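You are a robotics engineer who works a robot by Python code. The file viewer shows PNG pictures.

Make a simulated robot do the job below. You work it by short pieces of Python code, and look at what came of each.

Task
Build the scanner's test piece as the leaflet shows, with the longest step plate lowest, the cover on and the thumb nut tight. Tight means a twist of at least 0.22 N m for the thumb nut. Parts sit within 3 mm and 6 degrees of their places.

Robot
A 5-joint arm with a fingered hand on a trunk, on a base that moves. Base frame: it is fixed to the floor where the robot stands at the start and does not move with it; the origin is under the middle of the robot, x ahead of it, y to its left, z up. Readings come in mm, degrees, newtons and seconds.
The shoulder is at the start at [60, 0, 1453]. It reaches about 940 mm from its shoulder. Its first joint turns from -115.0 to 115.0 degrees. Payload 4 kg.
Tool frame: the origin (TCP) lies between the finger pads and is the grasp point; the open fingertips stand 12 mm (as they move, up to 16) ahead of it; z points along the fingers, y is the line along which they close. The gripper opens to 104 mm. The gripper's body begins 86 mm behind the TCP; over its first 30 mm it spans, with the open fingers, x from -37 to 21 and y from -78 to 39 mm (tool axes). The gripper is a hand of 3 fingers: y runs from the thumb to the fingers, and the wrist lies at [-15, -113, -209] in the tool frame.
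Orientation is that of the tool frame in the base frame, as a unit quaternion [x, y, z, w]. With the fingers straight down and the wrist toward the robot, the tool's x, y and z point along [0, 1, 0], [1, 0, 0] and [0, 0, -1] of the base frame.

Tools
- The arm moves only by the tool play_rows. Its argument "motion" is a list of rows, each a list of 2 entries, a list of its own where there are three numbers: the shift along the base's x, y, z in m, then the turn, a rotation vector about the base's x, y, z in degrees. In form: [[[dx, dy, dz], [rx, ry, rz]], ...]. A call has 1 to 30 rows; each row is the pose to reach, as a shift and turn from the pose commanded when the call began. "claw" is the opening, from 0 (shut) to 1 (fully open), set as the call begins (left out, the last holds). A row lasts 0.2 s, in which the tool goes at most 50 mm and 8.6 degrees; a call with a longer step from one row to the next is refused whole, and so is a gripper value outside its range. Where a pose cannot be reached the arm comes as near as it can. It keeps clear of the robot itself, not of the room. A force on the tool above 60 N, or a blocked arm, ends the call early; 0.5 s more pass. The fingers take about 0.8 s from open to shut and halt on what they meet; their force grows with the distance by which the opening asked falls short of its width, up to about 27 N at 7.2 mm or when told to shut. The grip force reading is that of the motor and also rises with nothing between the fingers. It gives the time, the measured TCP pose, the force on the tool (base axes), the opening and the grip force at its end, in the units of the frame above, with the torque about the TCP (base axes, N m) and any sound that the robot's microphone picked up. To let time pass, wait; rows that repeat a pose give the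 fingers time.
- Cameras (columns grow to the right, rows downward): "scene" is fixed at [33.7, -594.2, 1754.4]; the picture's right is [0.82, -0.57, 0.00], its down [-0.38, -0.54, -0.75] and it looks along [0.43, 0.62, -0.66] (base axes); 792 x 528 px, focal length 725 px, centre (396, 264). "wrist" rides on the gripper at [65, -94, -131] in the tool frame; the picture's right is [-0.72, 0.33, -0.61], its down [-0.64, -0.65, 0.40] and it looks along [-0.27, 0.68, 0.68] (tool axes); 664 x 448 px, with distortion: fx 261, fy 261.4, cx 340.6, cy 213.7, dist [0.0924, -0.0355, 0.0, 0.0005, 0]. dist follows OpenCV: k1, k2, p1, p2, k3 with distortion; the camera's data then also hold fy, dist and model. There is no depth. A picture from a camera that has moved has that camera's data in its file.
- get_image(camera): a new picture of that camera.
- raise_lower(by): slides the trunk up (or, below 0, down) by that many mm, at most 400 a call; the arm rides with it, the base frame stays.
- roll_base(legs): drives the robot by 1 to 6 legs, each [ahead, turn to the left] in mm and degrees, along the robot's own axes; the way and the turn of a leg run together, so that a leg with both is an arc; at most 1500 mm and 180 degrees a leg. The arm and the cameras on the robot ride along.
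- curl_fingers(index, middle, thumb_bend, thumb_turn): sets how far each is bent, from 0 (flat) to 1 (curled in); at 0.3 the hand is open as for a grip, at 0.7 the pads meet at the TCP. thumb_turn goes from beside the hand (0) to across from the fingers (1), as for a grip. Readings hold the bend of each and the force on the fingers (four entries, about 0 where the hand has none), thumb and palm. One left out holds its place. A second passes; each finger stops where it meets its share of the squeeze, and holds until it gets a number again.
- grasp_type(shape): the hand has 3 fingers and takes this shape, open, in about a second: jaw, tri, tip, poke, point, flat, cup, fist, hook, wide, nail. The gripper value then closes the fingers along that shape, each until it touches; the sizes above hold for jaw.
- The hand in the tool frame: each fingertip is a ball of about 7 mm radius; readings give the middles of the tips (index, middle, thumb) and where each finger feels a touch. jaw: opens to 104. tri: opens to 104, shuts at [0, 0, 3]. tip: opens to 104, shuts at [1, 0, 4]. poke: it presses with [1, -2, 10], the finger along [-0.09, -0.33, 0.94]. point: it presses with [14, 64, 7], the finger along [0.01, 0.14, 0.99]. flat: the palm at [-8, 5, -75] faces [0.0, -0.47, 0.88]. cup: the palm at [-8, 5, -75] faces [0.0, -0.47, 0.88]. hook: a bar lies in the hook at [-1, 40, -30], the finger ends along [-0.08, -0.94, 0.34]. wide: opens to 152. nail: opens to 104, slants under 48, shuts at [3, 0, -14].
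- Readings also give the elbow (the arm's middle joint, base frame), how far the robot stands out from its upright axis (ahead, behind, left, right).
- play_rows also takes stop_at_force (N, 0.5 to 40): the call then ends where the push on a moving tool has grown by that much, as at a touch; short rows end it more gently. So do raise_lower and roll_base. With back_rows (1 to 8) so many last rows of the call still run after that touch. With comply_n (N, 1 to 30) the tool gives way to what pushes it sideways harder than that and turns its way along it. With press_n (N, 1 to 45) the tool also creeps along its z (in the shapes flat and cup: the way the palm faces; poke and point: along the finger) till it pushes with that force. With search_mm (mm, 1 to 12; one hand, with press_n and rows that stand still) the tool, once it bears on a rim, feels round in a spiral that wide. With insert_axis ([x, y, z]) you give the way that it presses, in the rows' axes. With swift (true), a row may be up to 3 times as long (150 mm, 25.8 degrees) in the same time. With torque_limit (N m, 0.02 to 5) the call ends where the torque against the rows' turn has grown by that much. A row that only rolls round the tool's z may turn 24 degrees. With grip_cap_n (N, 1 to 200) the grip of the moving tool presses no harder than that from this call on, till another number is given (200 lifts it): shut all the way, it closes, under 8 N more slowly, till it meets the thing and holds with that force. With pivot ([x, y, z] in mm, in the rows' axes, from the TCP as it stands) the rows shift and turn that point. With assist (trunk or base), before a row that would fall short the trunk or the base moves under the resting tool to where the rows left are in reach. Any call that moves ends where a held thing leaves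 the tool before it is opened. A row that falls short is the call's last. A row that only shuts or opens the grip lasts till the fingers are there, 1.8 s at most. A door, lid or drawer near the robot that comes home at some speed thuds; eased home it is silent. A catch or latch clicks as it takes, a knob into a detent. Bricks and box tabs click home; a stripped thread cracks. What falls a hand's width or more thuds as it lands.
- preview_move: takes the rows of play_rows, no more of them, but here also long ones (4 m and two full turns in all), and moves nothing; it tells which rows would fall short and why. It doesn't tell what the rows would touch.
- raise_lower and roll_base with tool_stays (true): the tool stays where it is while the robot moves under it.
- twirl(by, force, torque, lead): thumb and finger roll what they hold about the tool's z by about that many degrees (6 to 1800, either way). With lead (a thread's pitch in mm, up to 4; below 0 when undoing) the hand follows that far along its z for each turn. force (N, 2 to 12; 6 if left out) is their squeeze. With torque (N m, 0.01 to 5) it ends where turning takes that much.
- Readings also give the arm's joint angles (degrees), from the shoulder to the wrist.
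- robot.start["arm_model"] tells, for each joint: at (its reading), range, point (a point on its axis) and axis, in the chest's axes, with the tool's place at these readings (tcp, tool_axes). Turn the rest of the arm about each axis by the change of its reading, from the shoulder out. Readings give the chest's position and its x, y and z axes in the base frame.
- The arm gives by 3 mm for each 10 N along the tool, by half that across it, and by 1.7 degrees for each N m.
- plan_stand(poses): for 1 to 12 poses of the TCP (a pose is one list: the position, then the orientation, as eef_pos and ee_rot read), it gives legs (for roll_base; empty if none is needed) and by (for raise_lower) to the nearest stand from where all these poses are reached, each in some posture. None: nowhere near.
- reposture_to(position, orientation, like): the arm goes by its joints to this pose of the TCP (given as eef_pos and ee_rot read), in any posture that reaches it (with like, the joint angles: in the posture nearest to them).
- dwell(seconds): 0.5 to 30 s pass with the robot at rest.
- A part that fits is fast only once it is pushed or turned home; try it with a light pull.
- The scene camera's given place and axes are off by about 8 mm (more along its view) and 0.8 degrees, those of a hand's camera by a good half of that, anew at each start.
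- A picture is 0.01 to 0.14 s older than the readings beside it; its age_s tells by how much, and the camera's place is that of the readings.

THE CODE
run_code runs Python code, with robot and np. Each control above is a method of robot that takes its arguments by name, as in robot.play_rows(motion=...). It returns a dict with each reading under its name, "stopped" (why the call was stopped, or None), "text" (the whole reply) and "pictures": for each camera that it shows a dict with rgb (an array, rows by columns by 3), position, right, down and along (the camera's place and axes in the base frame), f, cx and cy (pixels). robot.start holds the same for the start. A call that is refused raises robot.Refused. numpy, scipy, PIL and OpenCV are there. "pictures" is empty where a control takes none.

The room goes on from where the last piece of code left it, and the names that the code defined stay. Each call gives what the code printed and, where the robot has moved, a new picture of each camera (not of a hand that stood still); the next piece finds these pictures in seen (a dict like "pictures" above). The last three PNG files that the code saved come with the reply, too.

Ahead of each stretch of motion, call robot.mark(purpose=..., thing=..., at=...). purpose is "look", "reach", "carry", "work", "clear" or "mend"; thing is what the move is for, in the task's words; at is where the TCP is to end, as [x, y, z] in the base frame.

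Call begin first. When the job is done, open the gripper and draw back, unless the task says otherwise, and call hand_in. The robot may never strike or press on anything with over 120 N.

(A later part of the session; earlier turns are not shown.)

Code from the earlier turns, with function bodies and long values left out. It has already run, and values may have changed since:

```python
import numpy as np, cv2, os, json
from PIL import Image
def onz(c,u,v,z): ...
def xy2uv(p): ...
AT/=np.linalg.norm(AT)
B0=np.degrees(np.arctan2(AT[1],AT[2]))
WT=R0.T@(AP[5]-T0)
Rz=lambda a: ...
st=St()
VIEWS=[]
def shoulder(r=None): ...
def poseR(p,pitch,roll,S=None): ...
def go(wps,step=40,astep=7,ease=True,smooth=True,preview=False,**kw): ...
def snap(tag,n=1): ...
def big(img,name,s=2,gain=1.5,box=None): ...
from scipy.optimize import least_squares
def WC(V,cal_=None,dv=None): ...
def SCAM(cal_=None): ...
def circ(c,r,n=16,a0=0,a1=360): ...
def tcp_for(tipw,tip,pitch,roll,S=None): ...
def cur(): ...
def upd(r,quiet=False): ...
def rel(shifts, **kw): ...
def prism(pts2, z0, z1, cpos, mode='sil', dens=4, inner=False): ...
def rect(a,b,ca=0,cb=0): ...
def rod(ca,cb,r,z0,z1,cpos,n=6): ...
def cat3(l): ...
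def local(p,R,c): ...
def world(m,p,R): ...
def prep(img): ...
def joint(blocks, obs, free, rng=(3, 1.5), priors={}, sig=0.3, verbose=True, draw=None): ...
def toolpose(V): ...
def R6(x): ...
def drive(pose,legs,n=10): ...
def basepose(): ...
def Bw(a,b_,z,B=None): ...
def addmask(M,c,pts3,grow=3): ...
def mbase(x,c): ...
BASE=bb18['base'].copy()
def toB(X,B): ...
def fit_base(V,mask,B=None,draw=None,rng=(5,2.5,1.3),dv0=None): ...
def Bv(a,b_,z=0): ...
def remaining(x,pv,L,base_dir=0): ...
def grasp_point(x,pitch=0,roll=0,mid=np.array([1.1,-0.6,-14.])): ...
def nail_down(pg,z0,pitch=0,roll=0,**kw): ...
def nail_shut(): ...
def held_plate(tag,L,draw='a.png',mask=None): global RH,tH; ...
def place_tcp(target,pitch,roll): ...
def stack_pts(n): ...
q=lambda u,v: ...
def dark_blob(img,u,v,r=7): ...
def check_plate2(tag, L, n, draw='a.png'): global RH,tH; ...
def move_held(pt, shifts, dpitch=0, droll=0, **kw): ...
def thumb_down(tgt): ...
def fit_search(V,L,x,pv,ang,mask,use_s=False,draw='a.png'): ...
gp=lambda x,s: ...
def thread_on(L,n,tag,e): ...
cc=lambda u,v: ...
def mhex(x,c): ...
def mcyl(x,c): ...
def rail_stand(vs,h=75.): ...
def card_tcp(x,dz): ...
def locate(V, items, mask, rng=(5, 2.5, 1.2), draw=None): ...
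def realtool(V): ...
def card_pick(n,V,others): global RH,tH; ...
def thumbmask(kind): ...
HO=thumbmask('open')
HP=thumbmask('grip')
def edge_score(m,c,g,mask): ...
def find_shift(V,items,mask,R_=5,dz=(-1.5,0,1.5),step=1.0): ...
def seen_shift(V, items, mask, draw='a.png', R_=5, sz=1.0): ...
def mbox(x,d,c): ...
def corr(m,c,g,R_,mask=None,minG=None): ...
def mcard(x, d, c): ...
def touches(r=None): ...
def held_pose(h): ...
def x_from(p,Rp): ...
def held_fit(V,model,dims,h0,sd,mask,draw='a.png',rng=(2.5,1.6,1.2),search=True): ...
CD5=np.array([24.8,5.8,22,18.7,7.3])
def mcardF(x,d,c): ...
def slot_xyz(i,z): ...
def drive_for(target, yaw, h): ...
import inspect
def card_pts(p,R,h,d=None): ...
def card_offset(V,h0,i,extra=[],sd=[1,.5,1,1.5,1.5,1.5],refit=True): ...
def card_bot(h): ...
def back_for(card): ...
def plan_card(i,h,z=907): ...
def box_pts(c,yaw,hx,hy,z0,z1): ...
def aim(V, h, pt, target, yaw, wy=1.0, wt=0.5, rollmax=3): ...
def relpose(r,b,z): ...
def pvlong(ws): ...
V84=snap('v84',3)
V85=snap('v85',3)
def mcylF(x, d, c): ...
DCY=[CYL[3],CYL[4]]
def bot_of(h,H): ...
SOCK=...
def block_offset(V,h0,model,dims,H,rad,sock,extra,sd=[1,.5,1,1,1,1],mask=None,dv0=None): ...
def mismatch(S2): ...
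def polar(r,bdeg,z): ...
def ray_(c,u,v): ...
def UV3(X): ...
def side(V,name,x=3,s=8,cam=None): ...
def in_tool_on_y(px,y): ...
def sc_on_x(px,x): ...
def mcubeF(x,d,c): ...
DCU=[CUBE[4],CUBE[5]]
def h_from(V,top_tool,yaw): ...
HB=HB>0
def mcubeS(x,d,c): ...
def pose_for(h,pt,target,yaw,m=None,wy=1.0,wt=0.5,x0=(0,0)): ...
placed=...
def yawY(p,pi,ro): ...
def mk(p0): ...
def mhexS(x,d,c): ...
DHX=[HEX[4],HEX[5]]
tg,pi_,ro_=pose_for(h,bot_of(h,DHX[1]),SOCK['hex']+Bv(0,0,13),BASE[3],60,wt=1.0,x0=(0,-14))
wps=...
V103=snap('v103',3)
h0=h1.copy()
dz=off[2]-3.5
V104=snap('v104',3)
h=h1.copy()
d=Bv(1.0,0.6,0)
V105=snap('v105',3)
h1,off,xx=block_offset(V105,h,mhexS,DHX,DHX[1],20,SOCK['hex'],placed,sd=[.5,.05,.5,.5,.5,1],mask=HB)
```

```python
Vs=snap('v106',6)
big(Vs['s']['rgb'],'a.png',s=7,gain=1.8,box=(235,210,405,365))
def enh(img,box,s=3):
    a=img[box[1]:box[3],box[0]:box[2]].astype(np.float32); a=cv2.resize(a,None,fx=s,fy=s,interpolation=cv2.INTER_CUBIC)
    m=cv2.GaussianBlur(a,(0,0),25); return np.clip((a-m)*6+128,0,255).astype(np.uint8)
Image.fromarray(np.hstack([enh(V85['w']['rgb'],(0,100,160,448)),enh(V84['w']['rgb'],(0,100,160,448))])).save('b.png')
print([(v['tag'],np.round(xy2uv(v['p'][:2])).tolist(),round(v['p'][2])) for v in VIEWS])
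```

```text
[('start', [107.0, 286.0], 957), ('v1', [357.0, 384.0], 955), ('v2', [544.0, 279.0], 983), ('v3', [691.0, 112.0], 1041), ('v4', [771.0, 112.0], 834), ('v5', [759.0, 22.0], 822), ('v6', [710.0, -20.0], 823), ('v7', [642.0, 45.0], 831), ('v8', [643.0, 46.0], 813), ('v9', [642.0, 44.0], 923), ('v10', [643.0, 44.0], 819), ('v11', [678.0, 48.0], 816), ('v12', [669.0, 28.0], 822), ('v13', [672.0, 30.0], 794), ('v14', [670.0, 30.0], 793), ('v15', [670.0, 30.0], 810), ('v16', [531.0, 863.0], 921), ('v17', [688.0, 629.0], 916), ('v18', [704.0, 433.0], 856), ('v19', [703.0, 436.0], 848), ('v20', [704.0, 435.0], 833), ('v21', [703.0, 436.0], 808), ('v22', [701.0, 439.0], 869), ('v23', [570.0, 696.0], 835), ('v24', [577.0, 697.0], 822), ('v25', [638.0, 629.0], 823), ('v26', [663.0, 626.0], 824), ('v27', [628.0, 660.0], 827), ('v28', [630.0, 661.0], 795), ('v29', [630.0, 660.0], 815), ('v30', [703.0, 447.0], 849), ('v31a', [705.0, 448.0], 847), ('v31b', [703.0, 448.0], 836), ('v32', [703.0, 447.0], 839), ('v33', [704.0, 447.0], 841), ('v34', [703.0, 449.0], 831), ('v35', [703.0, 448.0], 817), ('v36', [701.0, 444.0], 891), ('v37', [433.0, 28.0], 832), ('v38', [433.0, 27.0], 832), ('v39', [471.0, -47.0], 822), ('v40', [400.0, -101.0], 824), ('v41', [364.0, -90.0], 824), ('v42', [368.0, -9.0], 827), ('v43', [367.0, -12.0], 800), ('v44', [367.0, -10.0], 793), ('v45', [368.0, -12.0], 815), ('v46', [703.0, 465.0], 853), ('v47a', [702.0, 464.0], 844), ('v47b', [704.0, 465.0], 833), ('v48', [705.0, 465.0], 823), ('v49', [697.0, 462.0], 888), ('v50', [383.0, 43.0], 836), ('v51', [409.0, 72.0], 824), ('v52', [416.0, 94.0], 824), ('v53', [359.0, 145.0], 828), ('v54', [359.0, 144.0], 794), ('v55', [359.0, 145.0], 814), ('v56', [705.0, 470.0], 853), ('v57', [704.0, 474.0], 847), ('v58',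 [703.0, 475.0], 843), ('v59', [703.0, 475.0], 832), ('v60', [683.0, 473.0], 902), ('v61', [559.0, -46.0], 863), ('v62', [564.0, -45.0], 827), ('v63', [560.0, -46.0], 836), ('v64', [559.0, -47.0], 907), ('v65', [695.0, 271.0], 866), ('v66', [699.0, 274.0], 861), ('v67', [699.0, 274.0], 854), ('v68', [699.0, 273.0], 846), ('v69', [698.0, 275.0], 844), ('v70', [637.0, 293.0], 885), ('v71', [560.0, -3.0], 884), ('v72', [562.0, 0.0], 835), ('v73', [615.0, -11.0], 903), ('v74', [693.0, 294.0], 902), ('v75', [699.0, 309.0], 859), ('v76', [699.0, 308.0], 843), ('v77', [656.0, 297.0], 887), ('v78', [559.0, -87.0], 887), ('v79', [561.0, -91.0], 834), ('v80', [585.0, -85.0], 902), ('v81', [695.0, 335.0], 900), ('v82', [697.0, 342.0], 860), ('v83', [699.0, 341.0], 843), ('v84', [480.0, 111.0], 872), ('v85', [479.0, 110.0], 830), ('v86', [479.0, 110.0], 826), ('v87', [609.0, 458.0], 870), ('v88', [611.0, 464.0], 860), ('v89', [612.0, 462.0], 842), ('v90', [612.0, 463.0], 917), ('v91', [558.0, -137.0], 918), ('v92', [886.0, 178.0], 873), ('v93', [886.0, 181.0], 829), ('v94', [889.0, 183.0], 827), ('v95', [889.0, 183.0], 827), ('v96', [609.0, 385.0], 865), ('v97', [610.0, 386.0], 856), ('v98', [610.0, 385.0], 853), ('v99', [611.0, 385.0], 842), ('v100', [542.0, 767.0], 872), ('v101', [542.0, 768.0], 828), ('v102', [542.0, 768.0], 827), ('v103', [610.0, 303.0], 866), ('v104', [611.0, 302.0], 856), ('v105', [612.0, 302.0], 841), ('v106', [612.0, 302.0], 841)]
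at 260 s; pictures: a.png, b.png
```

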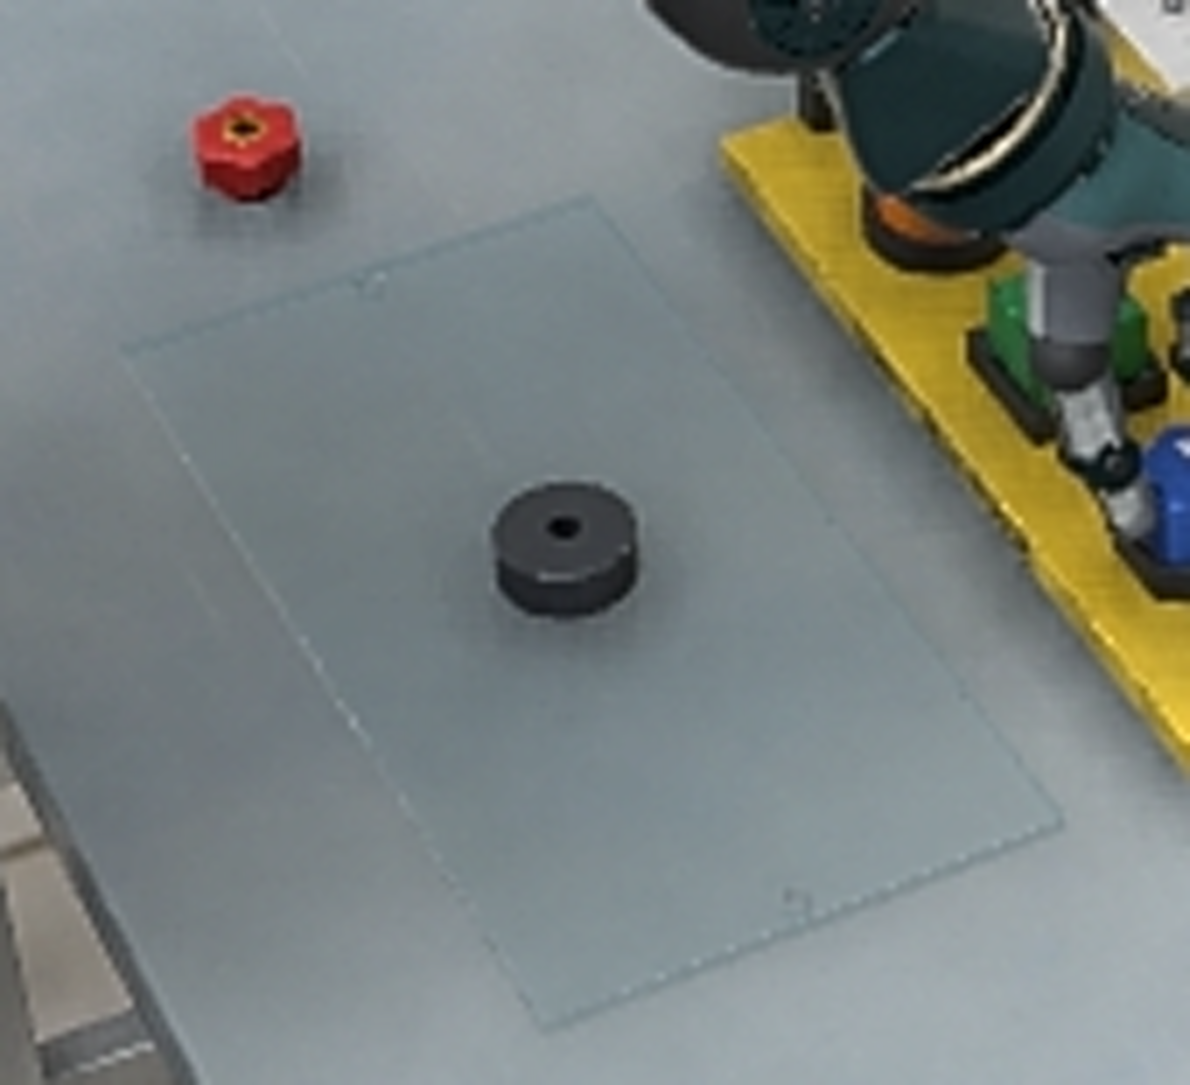

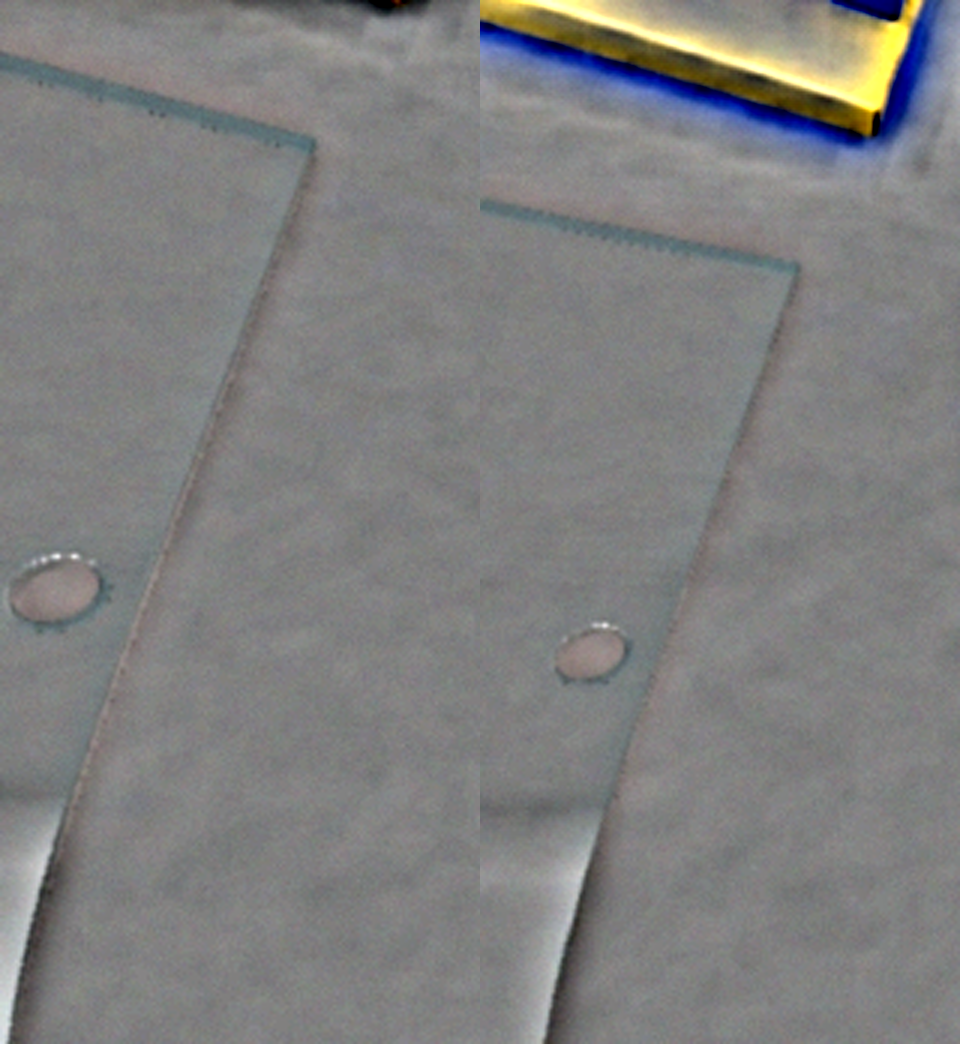

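```python
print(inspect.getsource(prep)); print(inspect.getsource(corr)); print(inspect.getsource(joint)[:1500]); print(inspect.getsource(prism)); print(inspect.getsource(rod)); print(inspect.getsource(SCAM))
sc=SCAM()
for nm,q,z in(('c1',(122,350),804),('c2',(592,197),804),('c3',(1063,823),803),('c4',(548,1032),801),('hL',(372,287),803),('hR',(797,900),803),('knob',(565,527),821),('nut',(245,128),822)):
    X=onz(sc,235+q[0]/7-.5,210+q[1]/7-.5,z); print(nm,X,toB(X,BASE))
c=WC(V85); print(toB(onz(c,55/3-.5,100+592/3-.5,803),BASE), toB(onz(c,315/3-.5,100+143/3-.5,804),BASE))
c=WC(V84); print(toB(onz(c,(591-480)/3-.5,100+655/3-.5,803),BASE), toB(onz(c,(799-480)/3-.5,100+265/3-.5,804),BASE))
```

```text
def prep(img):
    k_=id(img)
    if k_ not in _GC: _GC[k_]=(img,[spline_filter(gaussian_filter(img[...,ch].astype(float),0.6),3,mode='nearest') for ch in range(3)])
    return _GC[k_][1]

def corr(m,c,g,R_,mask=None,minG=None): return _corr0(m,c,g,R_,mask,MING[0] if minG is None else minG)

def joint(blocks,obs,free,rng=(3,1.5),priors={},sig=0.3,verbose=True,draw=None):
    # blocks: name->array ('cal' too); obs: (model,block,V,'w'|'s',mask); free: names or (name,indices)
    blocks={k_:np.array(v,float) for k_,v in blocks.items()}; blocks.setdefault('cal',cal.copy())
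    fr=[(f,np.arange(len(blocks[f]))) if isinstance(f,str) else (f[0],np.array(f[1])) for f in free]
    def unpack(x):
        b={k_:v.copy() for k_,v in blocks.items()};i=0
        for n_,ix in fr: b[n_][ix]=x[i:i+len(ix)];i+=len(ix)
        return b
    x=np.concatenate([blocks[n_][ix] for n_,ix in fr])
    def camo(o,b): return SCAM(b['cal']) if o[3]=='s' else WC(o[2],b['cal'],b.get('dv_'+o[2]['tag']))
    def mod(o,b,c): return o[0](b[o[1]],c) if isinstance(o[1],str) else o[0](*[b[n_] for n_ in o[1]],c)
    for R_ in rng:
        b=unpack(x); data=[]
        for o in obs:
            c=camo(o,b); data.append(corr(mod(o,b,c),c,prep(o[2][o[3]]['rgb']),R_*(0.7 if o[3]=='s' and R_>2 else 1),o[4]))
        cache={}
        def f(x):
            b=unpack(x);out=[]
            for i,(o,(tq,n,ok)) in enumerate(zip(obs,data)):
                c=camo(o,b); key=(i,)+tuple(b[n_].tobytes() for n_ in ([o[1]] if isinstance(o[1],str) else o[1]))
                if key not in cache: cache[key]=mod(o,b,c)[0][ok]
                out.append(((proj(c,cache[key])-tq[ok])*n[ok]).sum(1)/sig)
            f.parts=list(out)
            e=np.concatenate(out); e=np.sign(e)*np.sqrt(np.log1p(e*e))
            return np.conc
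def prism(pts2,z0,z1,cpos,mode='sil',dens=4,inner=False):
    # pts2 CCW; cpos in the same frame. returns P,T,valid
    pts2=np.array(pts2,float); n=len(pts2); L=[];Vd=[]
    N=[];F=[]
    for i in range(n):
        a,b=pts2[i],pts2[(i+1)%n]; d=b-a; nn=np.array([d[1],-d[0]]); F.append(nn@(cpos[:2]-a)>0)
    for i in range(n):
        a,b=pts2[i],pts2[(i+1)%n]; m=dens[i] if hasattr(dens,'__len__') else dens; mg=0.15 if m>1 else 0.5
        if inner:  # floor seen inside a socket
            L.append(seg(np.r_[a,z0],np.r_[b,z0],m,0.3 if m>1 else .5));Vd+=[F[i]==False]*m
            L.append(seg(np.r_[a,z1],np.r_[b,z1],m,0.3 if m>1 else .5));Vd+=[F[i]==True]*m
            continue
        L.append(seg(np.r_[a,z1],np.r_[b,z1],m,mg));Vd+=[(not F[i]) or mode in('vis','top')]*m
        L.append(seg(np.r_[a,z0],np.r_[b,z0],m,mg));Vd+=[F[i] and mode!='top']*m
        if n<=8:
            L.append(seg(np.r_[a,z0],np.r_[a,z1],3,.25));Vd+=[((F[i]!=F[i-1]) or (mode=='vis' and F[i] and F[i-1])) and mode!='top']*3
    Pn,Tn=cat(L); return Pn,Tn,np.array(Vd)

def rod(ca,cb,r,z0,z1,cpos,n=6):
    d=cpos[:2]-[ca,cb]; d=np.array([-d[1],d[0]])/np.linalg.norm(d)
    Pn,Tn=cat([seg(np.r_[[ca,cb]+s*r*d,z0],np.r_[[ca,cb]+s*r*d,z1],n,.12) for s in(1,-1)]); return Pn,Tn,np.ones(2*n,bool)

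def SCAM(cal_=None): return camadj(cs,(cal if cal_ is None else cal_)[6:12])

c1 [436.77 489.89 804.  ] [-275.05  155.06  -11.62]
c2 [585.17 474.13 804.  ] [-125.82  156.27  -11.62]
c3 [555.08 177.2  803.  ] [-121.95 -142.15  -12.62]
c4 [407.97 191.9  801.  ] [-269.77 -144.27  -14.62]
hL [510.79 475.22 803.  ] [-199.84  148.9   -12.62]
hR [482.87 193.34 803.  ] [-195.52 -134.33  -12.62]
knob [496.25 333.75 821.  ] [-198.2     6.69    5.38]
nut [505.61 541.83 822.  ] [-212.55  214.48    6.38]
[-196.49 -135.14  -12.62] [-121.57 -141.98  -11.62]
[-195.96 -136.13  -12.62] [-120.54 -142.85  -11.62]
at 260 s; pictures: none, as the robot has not moved
```

```python
def tint(img,g=8,sig=0.7):
    a=img.astype(np.float32)+2; t=np.log((a[...,1]+a[...,2])/2/a[...,0])*100; t=cv2.GaussianBlur(t,(0,0),sig)
    t=np.clip((t-np.median(t))*g+100,0,255); return np.repeat(t[...,None],3,2).astype(np.uint8)
def tv(V):
    W=dict(V); W['w']=dict(V['w']); W['s']=dict(V['s']); W['w']['rgb']=tint(V['w']['rgb']); W['s']['rgb']=tint(V['s']['rgb']); return W
def mcover(x,d,c):
    # x: centre of the sheet's top, yaw, tilts; d: half width, half length, thickness, hole distance, hole radius
    R=R6(x); cp=local(x[:3],R,c); l=[prism(rect(d[0],d[1]),-d[2],0,cp,'sil',[24,40,24,40])]
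    for s in(1,-1):
        for z,far in((0,False),(-d[2],True)):
            Pn,Tn=circ([0,s*d[3],z],d[4],16); F=((cp[:2]-Pn[:,:2])*(Pn[:,:2]-[0,s*d[3]])).sum(1)>0; l.append((Pn,Tn,F!=far))
    return world(cat3(l),x[:3],R)
def mknob(x,d,k,c):
    R=R6(x); return mcylF(np.r_[x[:3]+R@[0,0,k[1]],x[3:]],[k[0],k[1]],c)
COV=np.r_[Bw(-197.5,6.6,804),BASE[3]+0.9,0,0]; DCO=np.array([74.6,149.2,3,141.4,4.5]); KN=np.array([20,17.])
byt={v['tag']:v for v in VIEWS}
for t in('v87','v88','v89','v90','v96','v98','v103','v105'):
    if 'dv' not in byt[t]: 
        M=HB.copy()
        for q in stack_pts(4)+placed[:4]: M=addmask(M,WC(byt[t]),q)
        fit_base(byt[t],M)
TV={t:tv(byt[t]) for t in('v84','v85','v87','v88','v89','v90','v96','v98','v103','v105','v106')}
Image.fromarray(np.vstack([np.hstack([TV[t]['w']['rgb'] for t in('v84','v90')]),np.hstack([TV[t]['w']['rgb'] for t in('v98','v105')])])).save('b.png')
blocks={'x':COV,'d':DCO,'k':KN}
for t in TV:
    if 'dv' in byt[t] and t!='v106': blocks['dv_'+t]=byt[t]['dv']
obs=[(mcover,('x','d'),TV[t],'w',HB) for t in('v87','v88','v89','v90','v96','v98','v103','v105')]+[(mcover,('x','d'),TV['v106'],'s',None),(mknob,('x','d','k'),Vs,'s',None)]
blocks['dv_v84']=np.zeros(6);blocks['dv_v85']=np.zeros(6)
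obs+=[(mcover,('x','d'),TV[t],'w',HB) for t in('v84','v85')]
b=joint(blocks,obs,[('x',[0,1,2,3]),('d',[0,1,2,3,4]),'k','dv_v84','dv_v85'],rng=(5,3,2),priors={'d':(DCO,[3,3,1,.3,1]),'x':(COV,[5,5,1,2,1,1]),'dv_v84':(np.zeros(6),[2,2,2,.1,.1,.1]),'dv_v85':(np.zeros(6),[2,2,2,.1,.1,.1])},draw=('a.png',[8,11]))
print(toB(b['x'][:3],BASE),b['x'][3]-BASE[3])
```

```text
dv_v90 [ 1.51  1.97  1.42 -0.01 -0.07  0.09] sd [0.3  0.32 0.22 0.07 0.06 0.04]
[('v90w', 140, 0.11)]
x [496.05 330.   807.1   -5.61   0.     0.  ] sd [0.1  0.17 0.14 0.01]
d [ 74.41 149.87   4.57 142.16   3.91] sd [0.09 0.17 0.41 0.15 0.05]
k [20.04 14.08] sd [0.18 0.41]
dv_v84 [ 1.41  0.34  2.13  0.02  0.01 -0.02] sd [0.98 0.47 0.82 0.08 0.09 0.08]
dv_v85 [ 2.17 -0.25  2.87  0.02  0.02 -0.03] sd [0.85 0.35 0.64 0.08 0.09 0.08]
[('v87w', 22, 0.19), ('v88w', 20, 0.19), ('v89w', 18, 0.19), ('v90w', 22, 0.4), ('v96w', 26, 0.2), ('v98w', 25, 0.29), ('v103w', 25, 0.21), ('v105w', 25, 0.11), ('v106s', 154, 0.28), ('v106s', 52, 0.21), ('v84w', 40, 0.4), ('v85w', 40, 0.46)]
[-197.97    2.94   -8.52] 0.9165457794201641
at 260 s; pictures: b.png, a.png
```

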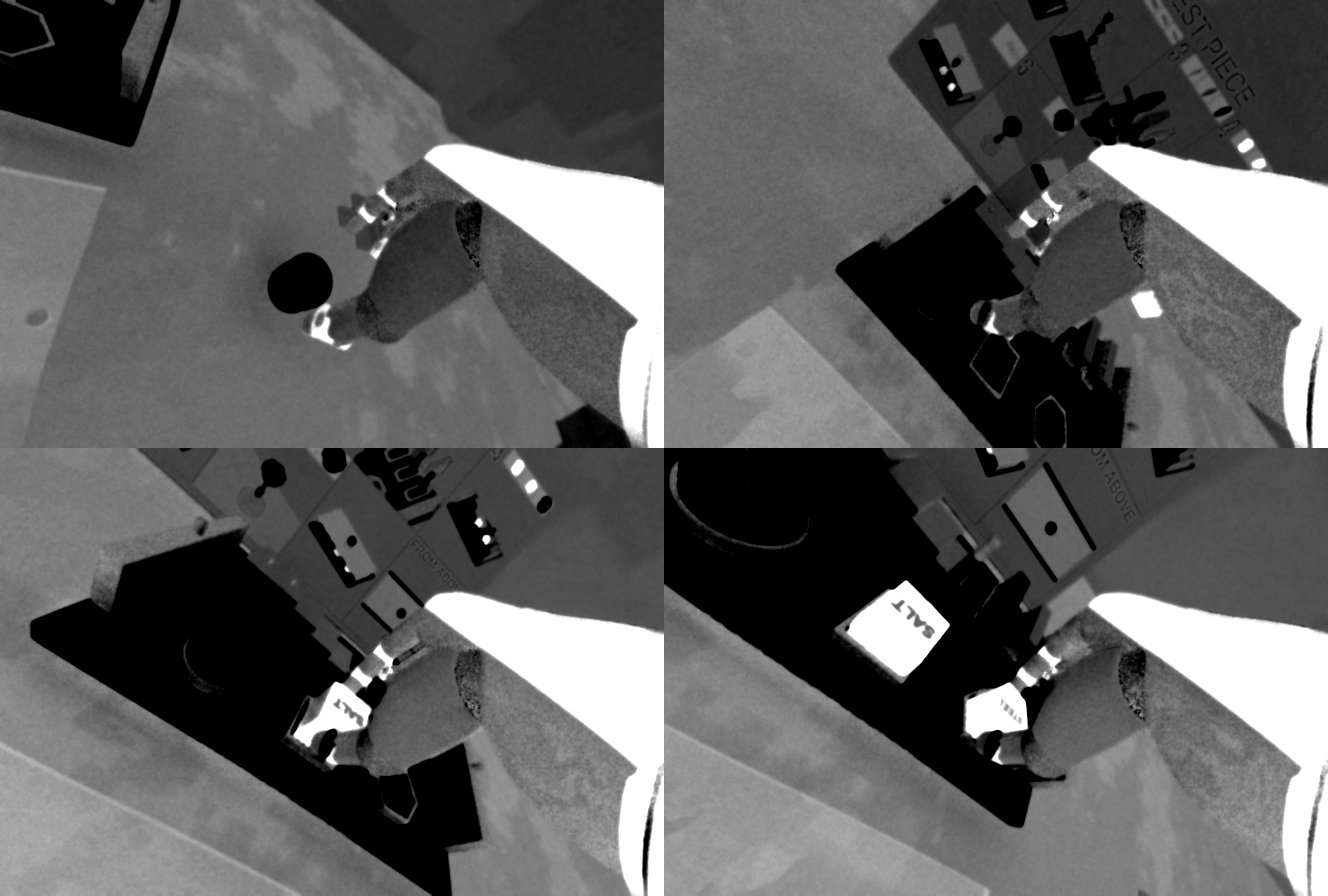

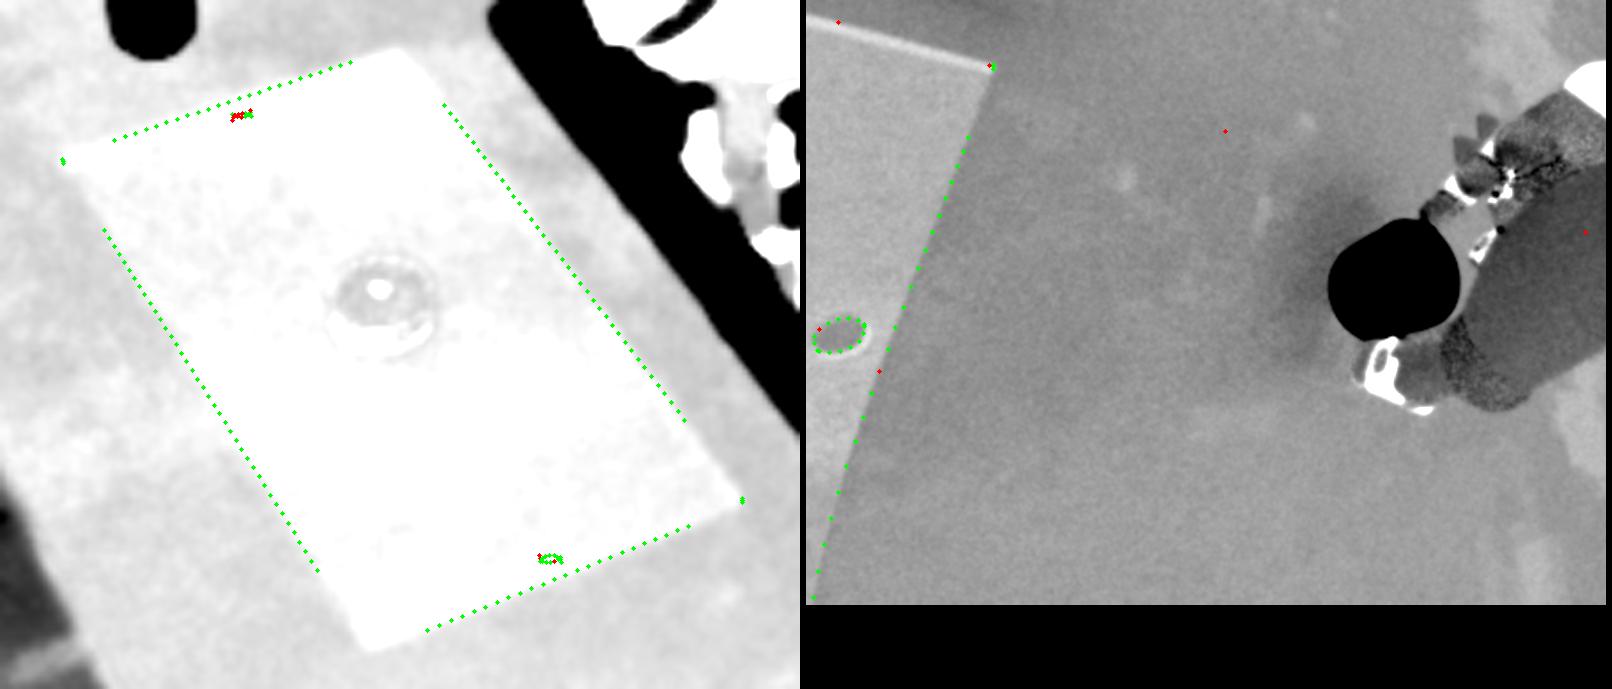

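```python
COV=b['x'].copy(); DCO=b['d'].copy(); KN=b['k'].copy()
def cover_mis(S2):
    S=np.r_[S2,1325]; return COV[3]-BASE[3]+poseR(np.r_[BASE[:2],870],0,0,S)[1]-poseR(np.r_[COV[:2],820],0,0,S)[1]
bp=basepose(); print(bp,xy2uv(shoulder()[:2]))
for D in(150,175,200,220,240):
    e=drive(bp,[(-D,0)])[-1]; S2=e[:2]+60*np.array([np.cos(np.radians(e[2])),np.sin(np.radians(e[2]))])
    print(D,xy2uv(S2),round(cover_mis(S2),2),np.linalg.norm(COV[:2]-S2))
print(WT,AT,B0)
```

```text
[305.   327.95 -11.02] [325.5  356.77]
150 [176.19 367.47] 0.43 279.797805889951
175 [151.27 369.44] 0.61 304.57902395965186
200 [126.35 371.41] 0.75 329.3933082070697
220 [106.41 372.98] 0.84 349.2638074806842
240 [ 86.47 374.56] 0.91 369.14829396898375
[ -15.1  -113.52 -209.22] [-0.   0.6  0.8] 36.99604290458092
at 260 s; pictures: none, as the robot has not moved
```

```python
def endS(L):
    e=drive(bp,L)[-1]; return e[:2]+60*np.array([np.cos(np.radians(e[2])),np.sin(np.radians(e[2]))])
t=float(least_squares(lambda x:[cover_mis(endS([(-50,x[0]),(-135,0)]))],[5.]).x[0]); L=[[-50,t],[-135,0]]; print(L,xy2uv(endS(L)))
assert abs(t)<15
p0,_=cur()
robot.mark(purpose='clear',thing='blue hex block',at=[float(x) for x in p0+[0,0,45]])
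r=rel([[0,0,0]]*2,claw=0.42)
p0,_=cur()
go([(p0+[0,0,24],0,-13),(p0+Bv(-6,10,44),0,0)],step=20)
V107=snap('v107',3)
robot.mark(purpose='reach',thing='cover (by its knob)',at=[496,330,819])
upd(robot.roll_base(legs=L))
upd(robot.grasp_type(shape='jaw'))
print(basepose(),xy2uv(shoulder()[:2]),cover_mis(shoulder()[:2]))
V108=snap('v108',3)
big(V107['w']['rgb'],'a.png')
```

```text
[[-50, 5.452261188726913], [-135, 0]] [140.97 360.72]
t 261.3 pos [642.37 231.15 840.98] uv [612.07 302.38] pitch/roll/az [  0.1  -13.9  -18.53] yawY -7.4 F [-1.0, -0.3, 0.8] T [0.01, 0.03, -0.01] w 42.4 g 0.0 stop None
t 262.8 pos [636.4  242.48 885.14] uv [604.86 312.97] pitch/roll/az [  0.01   0.28 -18.41] yawY -18.7 F [-1.2, -0.6, 0.0] T [0.0, 0.03, -0.01] w 44.7 g 0.0 stop None
t 265.1 pos [461.8  294.26 885.4 ] uv [425.52 344.65] pitch/roll/az [ -0.05   0.18 -13.03] yawY -13.2 F [-0.4, -0.2, 0.5] T [0.02, 0.02, -0.03] w 44.2 g 0.0 stop None
t 266.0 pos [461.45 294.26 885.67] uv [425.17 344.61] pitch/roll/az [ -0.03   0.32 -12.85] yawY -13.2 F [0.2, -0.4, -0.1] T [0.01, -0.02, 0.01] w 92.3 g 0.1 stop None
[123.35 348.3   -5.72] [141.4  361.35] 0.04265973972285497
at 266 s; pictures: scene, wrist, a.png
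```

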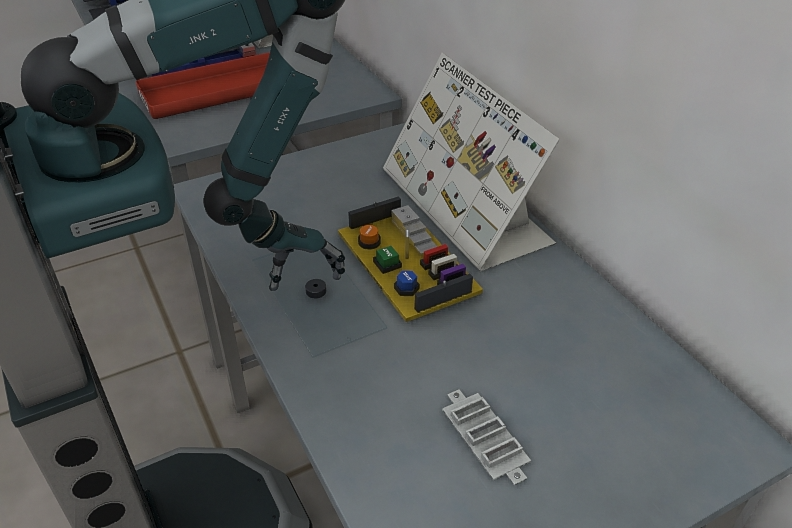

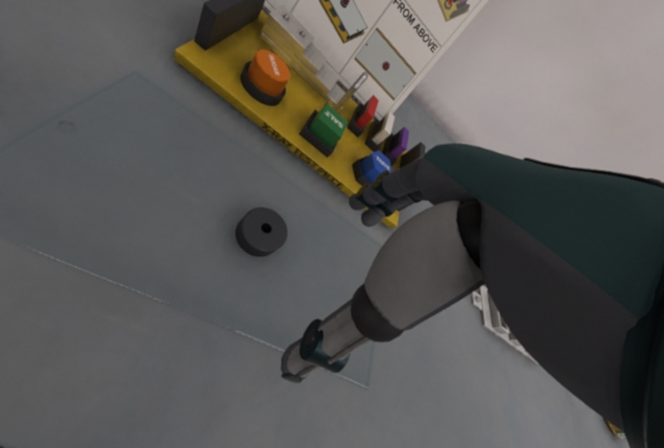

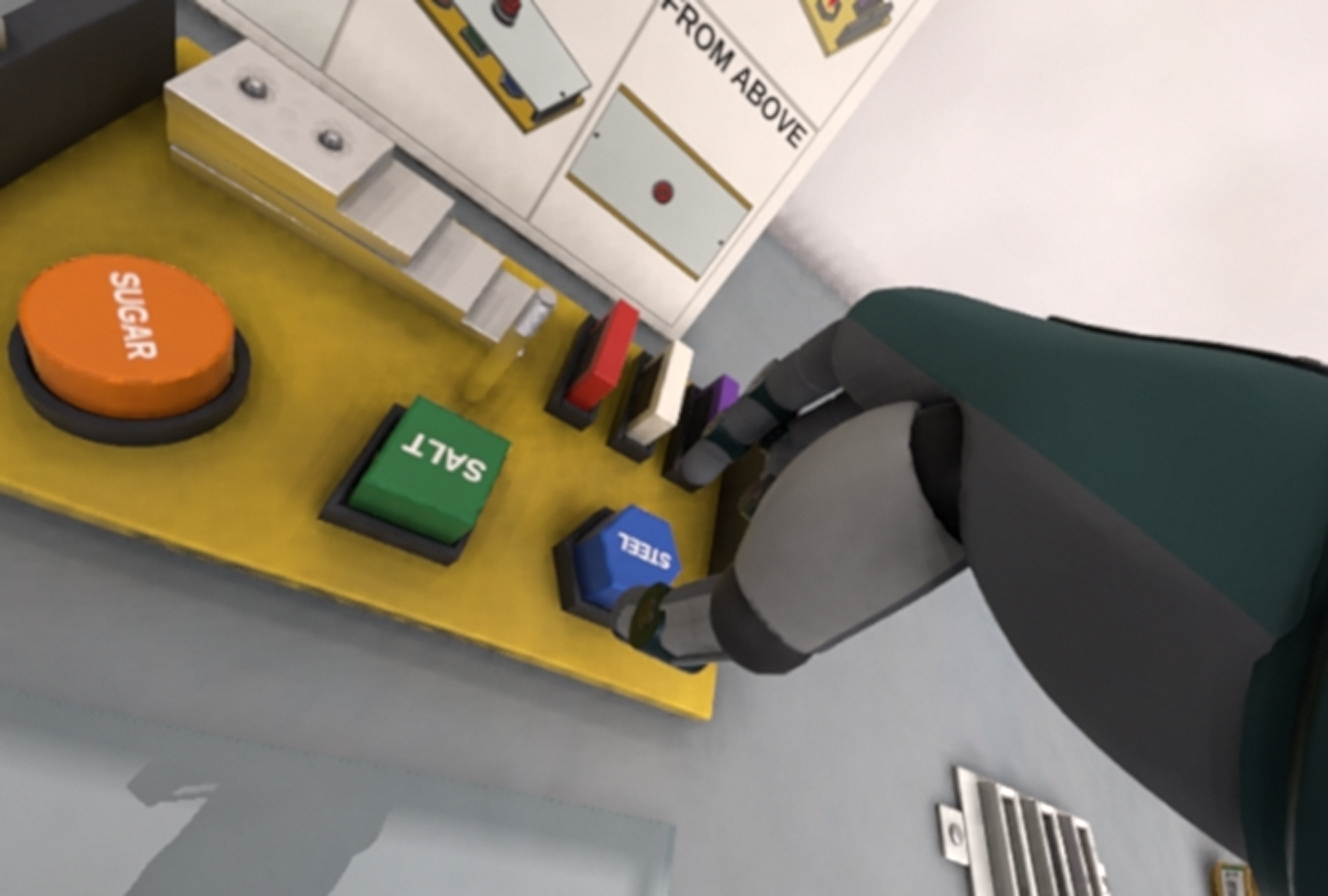

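```python
placed.append(np.array([SOCK['hex']+[20.5*np.cos(a),20.5*np.sin(a),z] for a in np.arange(0,6.28,.4) for z in(0,19)]))
def maskall(V,M0,extra=[]):
    M=M0.copy(); c=WC(V)
    for q in stack_pts(4)+placed+extra:
        if ((q-c['position'])@c['along']).min()>15: M=addmask(M,c,q,2)
    return M
HJ=HO.astype(np.uint8).copy(); cv2.fillConvexPoly(HJ,np.int32([[275,360],[300,320],[350,290],[385,335],[330,375],[290,388]]),1); cv2.fillConvexPoly(HJ,np.int32([[345,195],[420,155],[430,205],[365,230]]),1); HJ=HJ>0
fit_base(V107,maskall(V107,HO|HP)); fit_base(V108,maskall(V108,HJ),draw='b.png')
zt=BASE[2]
bl={'dv_v107':V107['dv'],'dv_v108':V108['dv'],'cy':np.r_[SOCK['round'][:2],zt+30,0,0,0],'cu':np.r_[SOCK['square'][:2],zt+30,BASE[3],0,0],'hx':np.r_[SOCK['hex'][:2],zt+30,BASE[3],0,0],
    'dcy':np.r_[DCY[0],18],'dcu':np.r_[DCU[0],18],'dhx':np.r_[DHX[0],18]}
def topS(f):
    def g(x,d,c):
        m=f(x,d,c); return m[0],m[1],m[2]&(m[0][:,2]>x[2]-d[1]+1)
    return g
for i in range(3): bl['c%d'%i]=np.r_[slot_xyz(i,zt+35.4),BASE[3],0,0]
bl['cd']=CD5
obs=[]
for V,M in((V107,HO|HP),(V108,HJ),(Vs,None)):
    k='s' if M is None else 'w'; W=V108 if M is None else V
    obs+=[(topS(mcylF),('cy','dcy'),W,k,M),(topS(mcubeS),('cu','dcu'),W,k,M),(topS(mhexS),('hx','dhx'),W,k,M)]
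    if V is not V108: obs+=[(mcard,('c%d'%i,'cd'),W,k,M) for i in range(3)]
b=joint(bl,obs,[('cy',[0,1,2])]+[(n,[0,1,2,3]) for n in('cu','hx','c0','c1','c2')],rng=(3,2,1.3),priors={n:(bl[n],[2,2,2,3,1,1]) for n in('cy','cu','hx','c0','c1','c2')},verbose=False)
for n in('cy','cu','hx','c0','c1','c2'): print(n,np.round(Rz(-BASE[3])@(b[n][:3]-bl[n][:3]),1),round(b[n][3]-bl[n][3],1))
T108=tv(V108)
blocks={'x':COV,'d':DCO,'k':KN}
for t in('v87','v88','v89','v90','v96','v98','v103','v105','v107','v108'):
    byt={v['tag']:v for v in VIEWS}; TV[t]=tv(byt[t]); blocks['dv_'+t]=byt[t]['dv']
obs=[(mcover,('x','d'),TV[t],'w',HB) for t in('v87','v89','v90','v96','v98','v103','v105','v107')]+[(mcover,('x','d'),TV['v108'],'w',HJ),(mknob,('x','d','k'),V108,'w',HJ),(mcover,('x','d'),TV['v106'],'s',None),(mknob,('x','d','k'),Vs,'s',None)]
b=joint(blocks,obs,[('x',[0,1,2,3]),('d',[0,1,2,3,4]),'k'],rng=(4,2.5,1.5),priors={'d':(DCO,[3,3,.5,.5,1]),'x':(COV,[5,5,1,2,1,1])},draw=('a.png',[8,9]))
print(toB(b['x'][:3],BASE),b['x'][3]-BASE[3])
```

```text
dv_v107 [ 1.15  0.72  1.51  0.05  0.   -0.  ] sd [0.2  0.27 0.12 0.06 0.05 0.04]
[('v107w', 126, 0.18)]
dv_v108 [ 0.66  0.11  1.19 -0.02  0.03  0.03] sd [0.42 0.38 0.24 0.07 0.06 0.05]
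[('v108w', 118, 0.11)]
cy [-0.5 -0.3  0.8] 0.0
cu [ 0.2 -0.2  0.7] -0.1
hx [-0.2 -0.2  1. ] 1.5
c0 [ 0.6 -0.3 -0.8] -0.2
c1 [-0.1 -0.2 -0.4] -1.1
c2 [-0.4  0.2 -0.5] -1.1
x [496.24 330.38 806.39  -5.61   0.     0.  ] sd [0.04 0.05 0.08 0.01]
d [ 74.39 149.57   4.84 141.98   4.39] sd [0.03 0.07 0.21 0.13 0.09]
k [19.95 14.22] sd [0.05 0.18]
[('v87w', 22, 0.15), ('v89w', 18, 0.18), ('v90w', 23, 0.41), ('v96w', 27, 0.22), ('v98w', 27, 0.22), ('v103w', 25, 0.21), ('v105w', 25, 0.28), ('v107w', 30, 0.31), ('v108w', 100, 0.3), ('v108w', 52, 0.11), ('v106s', 144, 0.29), ('v106s', 52, 0.29)]
[-197.82    3.35   -9.23] 0.9164536640088805
at 266 s; pictures: b.png, a.png
```

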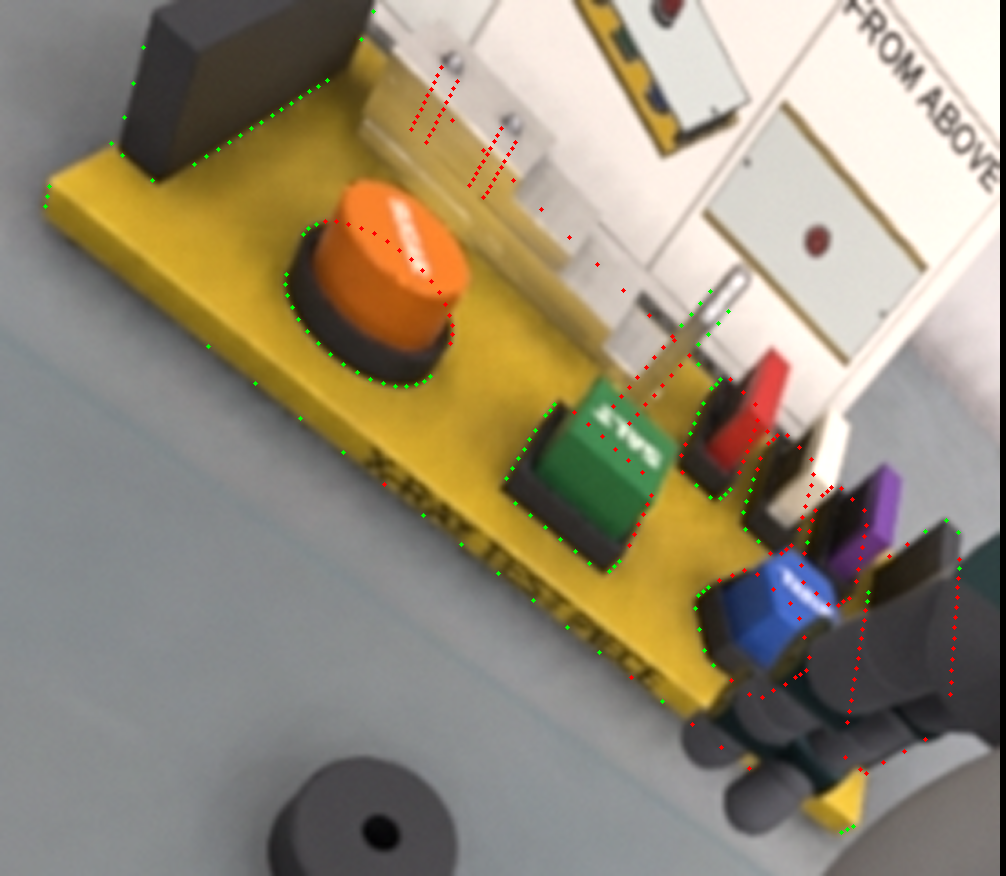

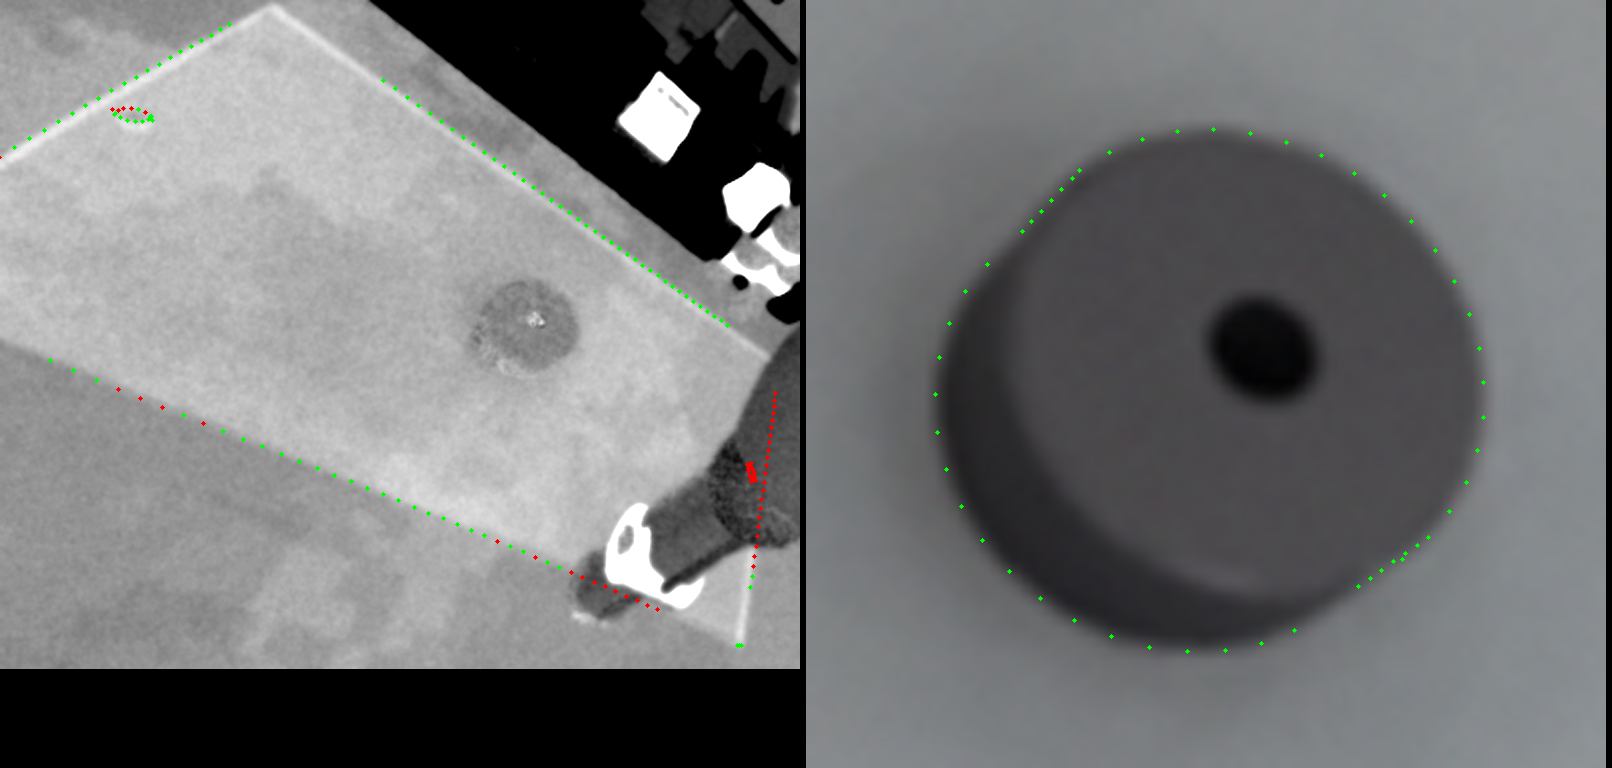

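```python
COV=b['x'].copy(); DCO=b['d'].copy(); KN=b['k'].copy()
def kt(x): return x[:3]+R6(x)@[0,0,KN[1]]
pr,Rr=realtool(V108); p0,R0=cur(); e=p0-pr; print(e)
tg=tcp_for(kt(COV)+e,[-1.3,-0.5,-1.8],0,0); print(tg)
go([(np.r_[tg[:2]*0.8+p0[:2]*0.2,865],0,0),(tg+[0,0,20],0,0)],step=25,claw=0.54)
V109=snap('v109',3)
print(st.r['fingertips'])
def mknobS(x,c): return mknob(x,DCO,KN,c)
s=seen_shift(V109,[(mknobS,COV)],HO|HP,R_=6)
p,R=toolpose(V109); ct=R.T@(kt(COV)+s-p); print('knob top in tool',ct)
```

```text
[-0.35  1.17  0.44]
[496.49 332.81 819.25]
t 267.7 pos [496.23 332.52 838.99] uv [455.4  386.56] pitch/roll/az [-0.06  0.18 -4.61] yawY -4.8 F [0.5, -0.1, 0.6] T [0.0, -0.02, -0.02] w 57.8 g 0.1 stop None
[[6.0, 36.9, 4.3], [-11.7, 35.1, 3.2], [0.6, -36.0, 2.7]]
s [-0.68  0.76  0.81] sd [0.23 0.15 0.34]
[('v109w', 36, 0.09)]
knob top in tool [-1.12 -0.45 17.68]
at 268 s; pictures: scene, wrist, a.png
```

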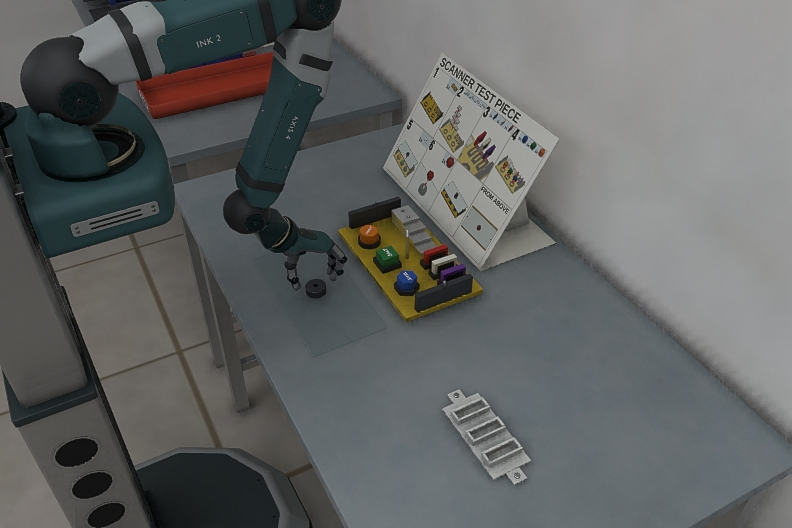

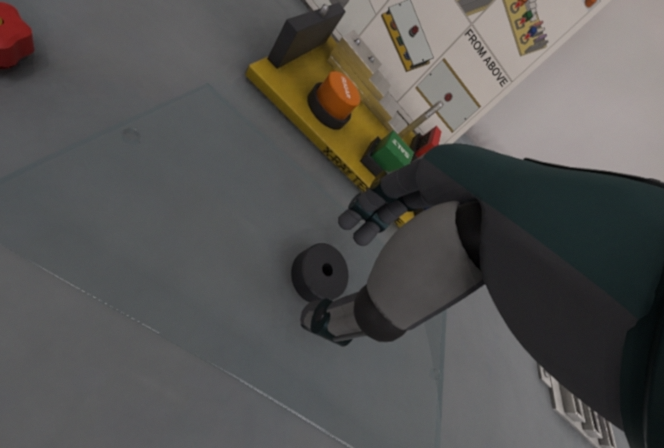

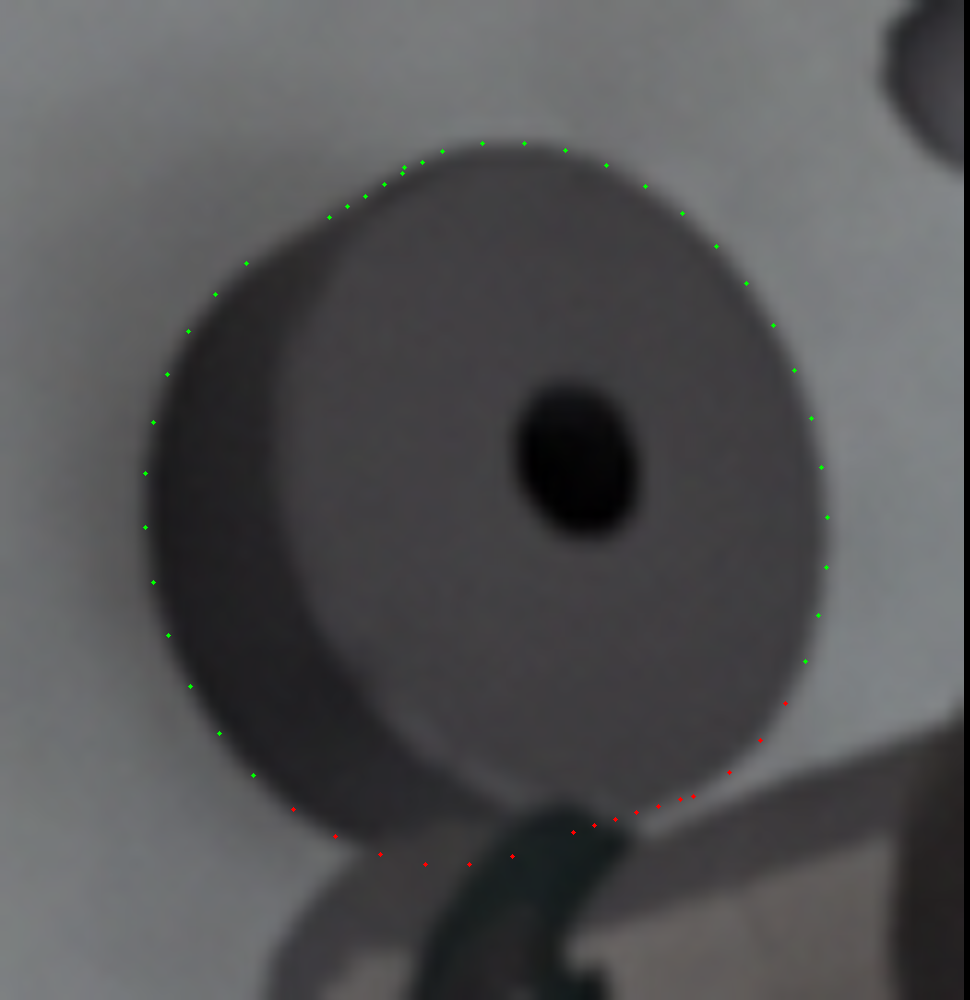

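```python
r=rel([[0,0,-z] for z in(5,10,15,18,20)],stop_at_force=3)
V110=snap('v110',3)
s=seen_shift(V110,[(mknobS,COV)],HO|HP,R_=6)
p,R=toolpose(V110); ct=R.T@(kt(COV)+s-p); print('knob top in tool',ct); print(st.r['fingertips'])
```

```text
t 269.2 pos [496.45 332.93 819.36] uv [455.57 386.99] pitch/roll/az [-0.06  0.3  -4.52] yawY -4.8 F [0.9, -0.5, 0.3] T [0.0, 0.0, 0.0] w 56.4 g 0.1 stop None
s [-2.22  0.79  0.06] sd [0.23 0.15 0.3 ]
[('v110w', 35, 0.1)]
knob top in tool [-1.53 -0.99 -1.81]
[[5.4, 35.2, 4.0], [-10.9, 35.0, 4.4], [0.6, -36.0, 2.7]]
at 269 s; pictures: scene, wrist, a.png
```

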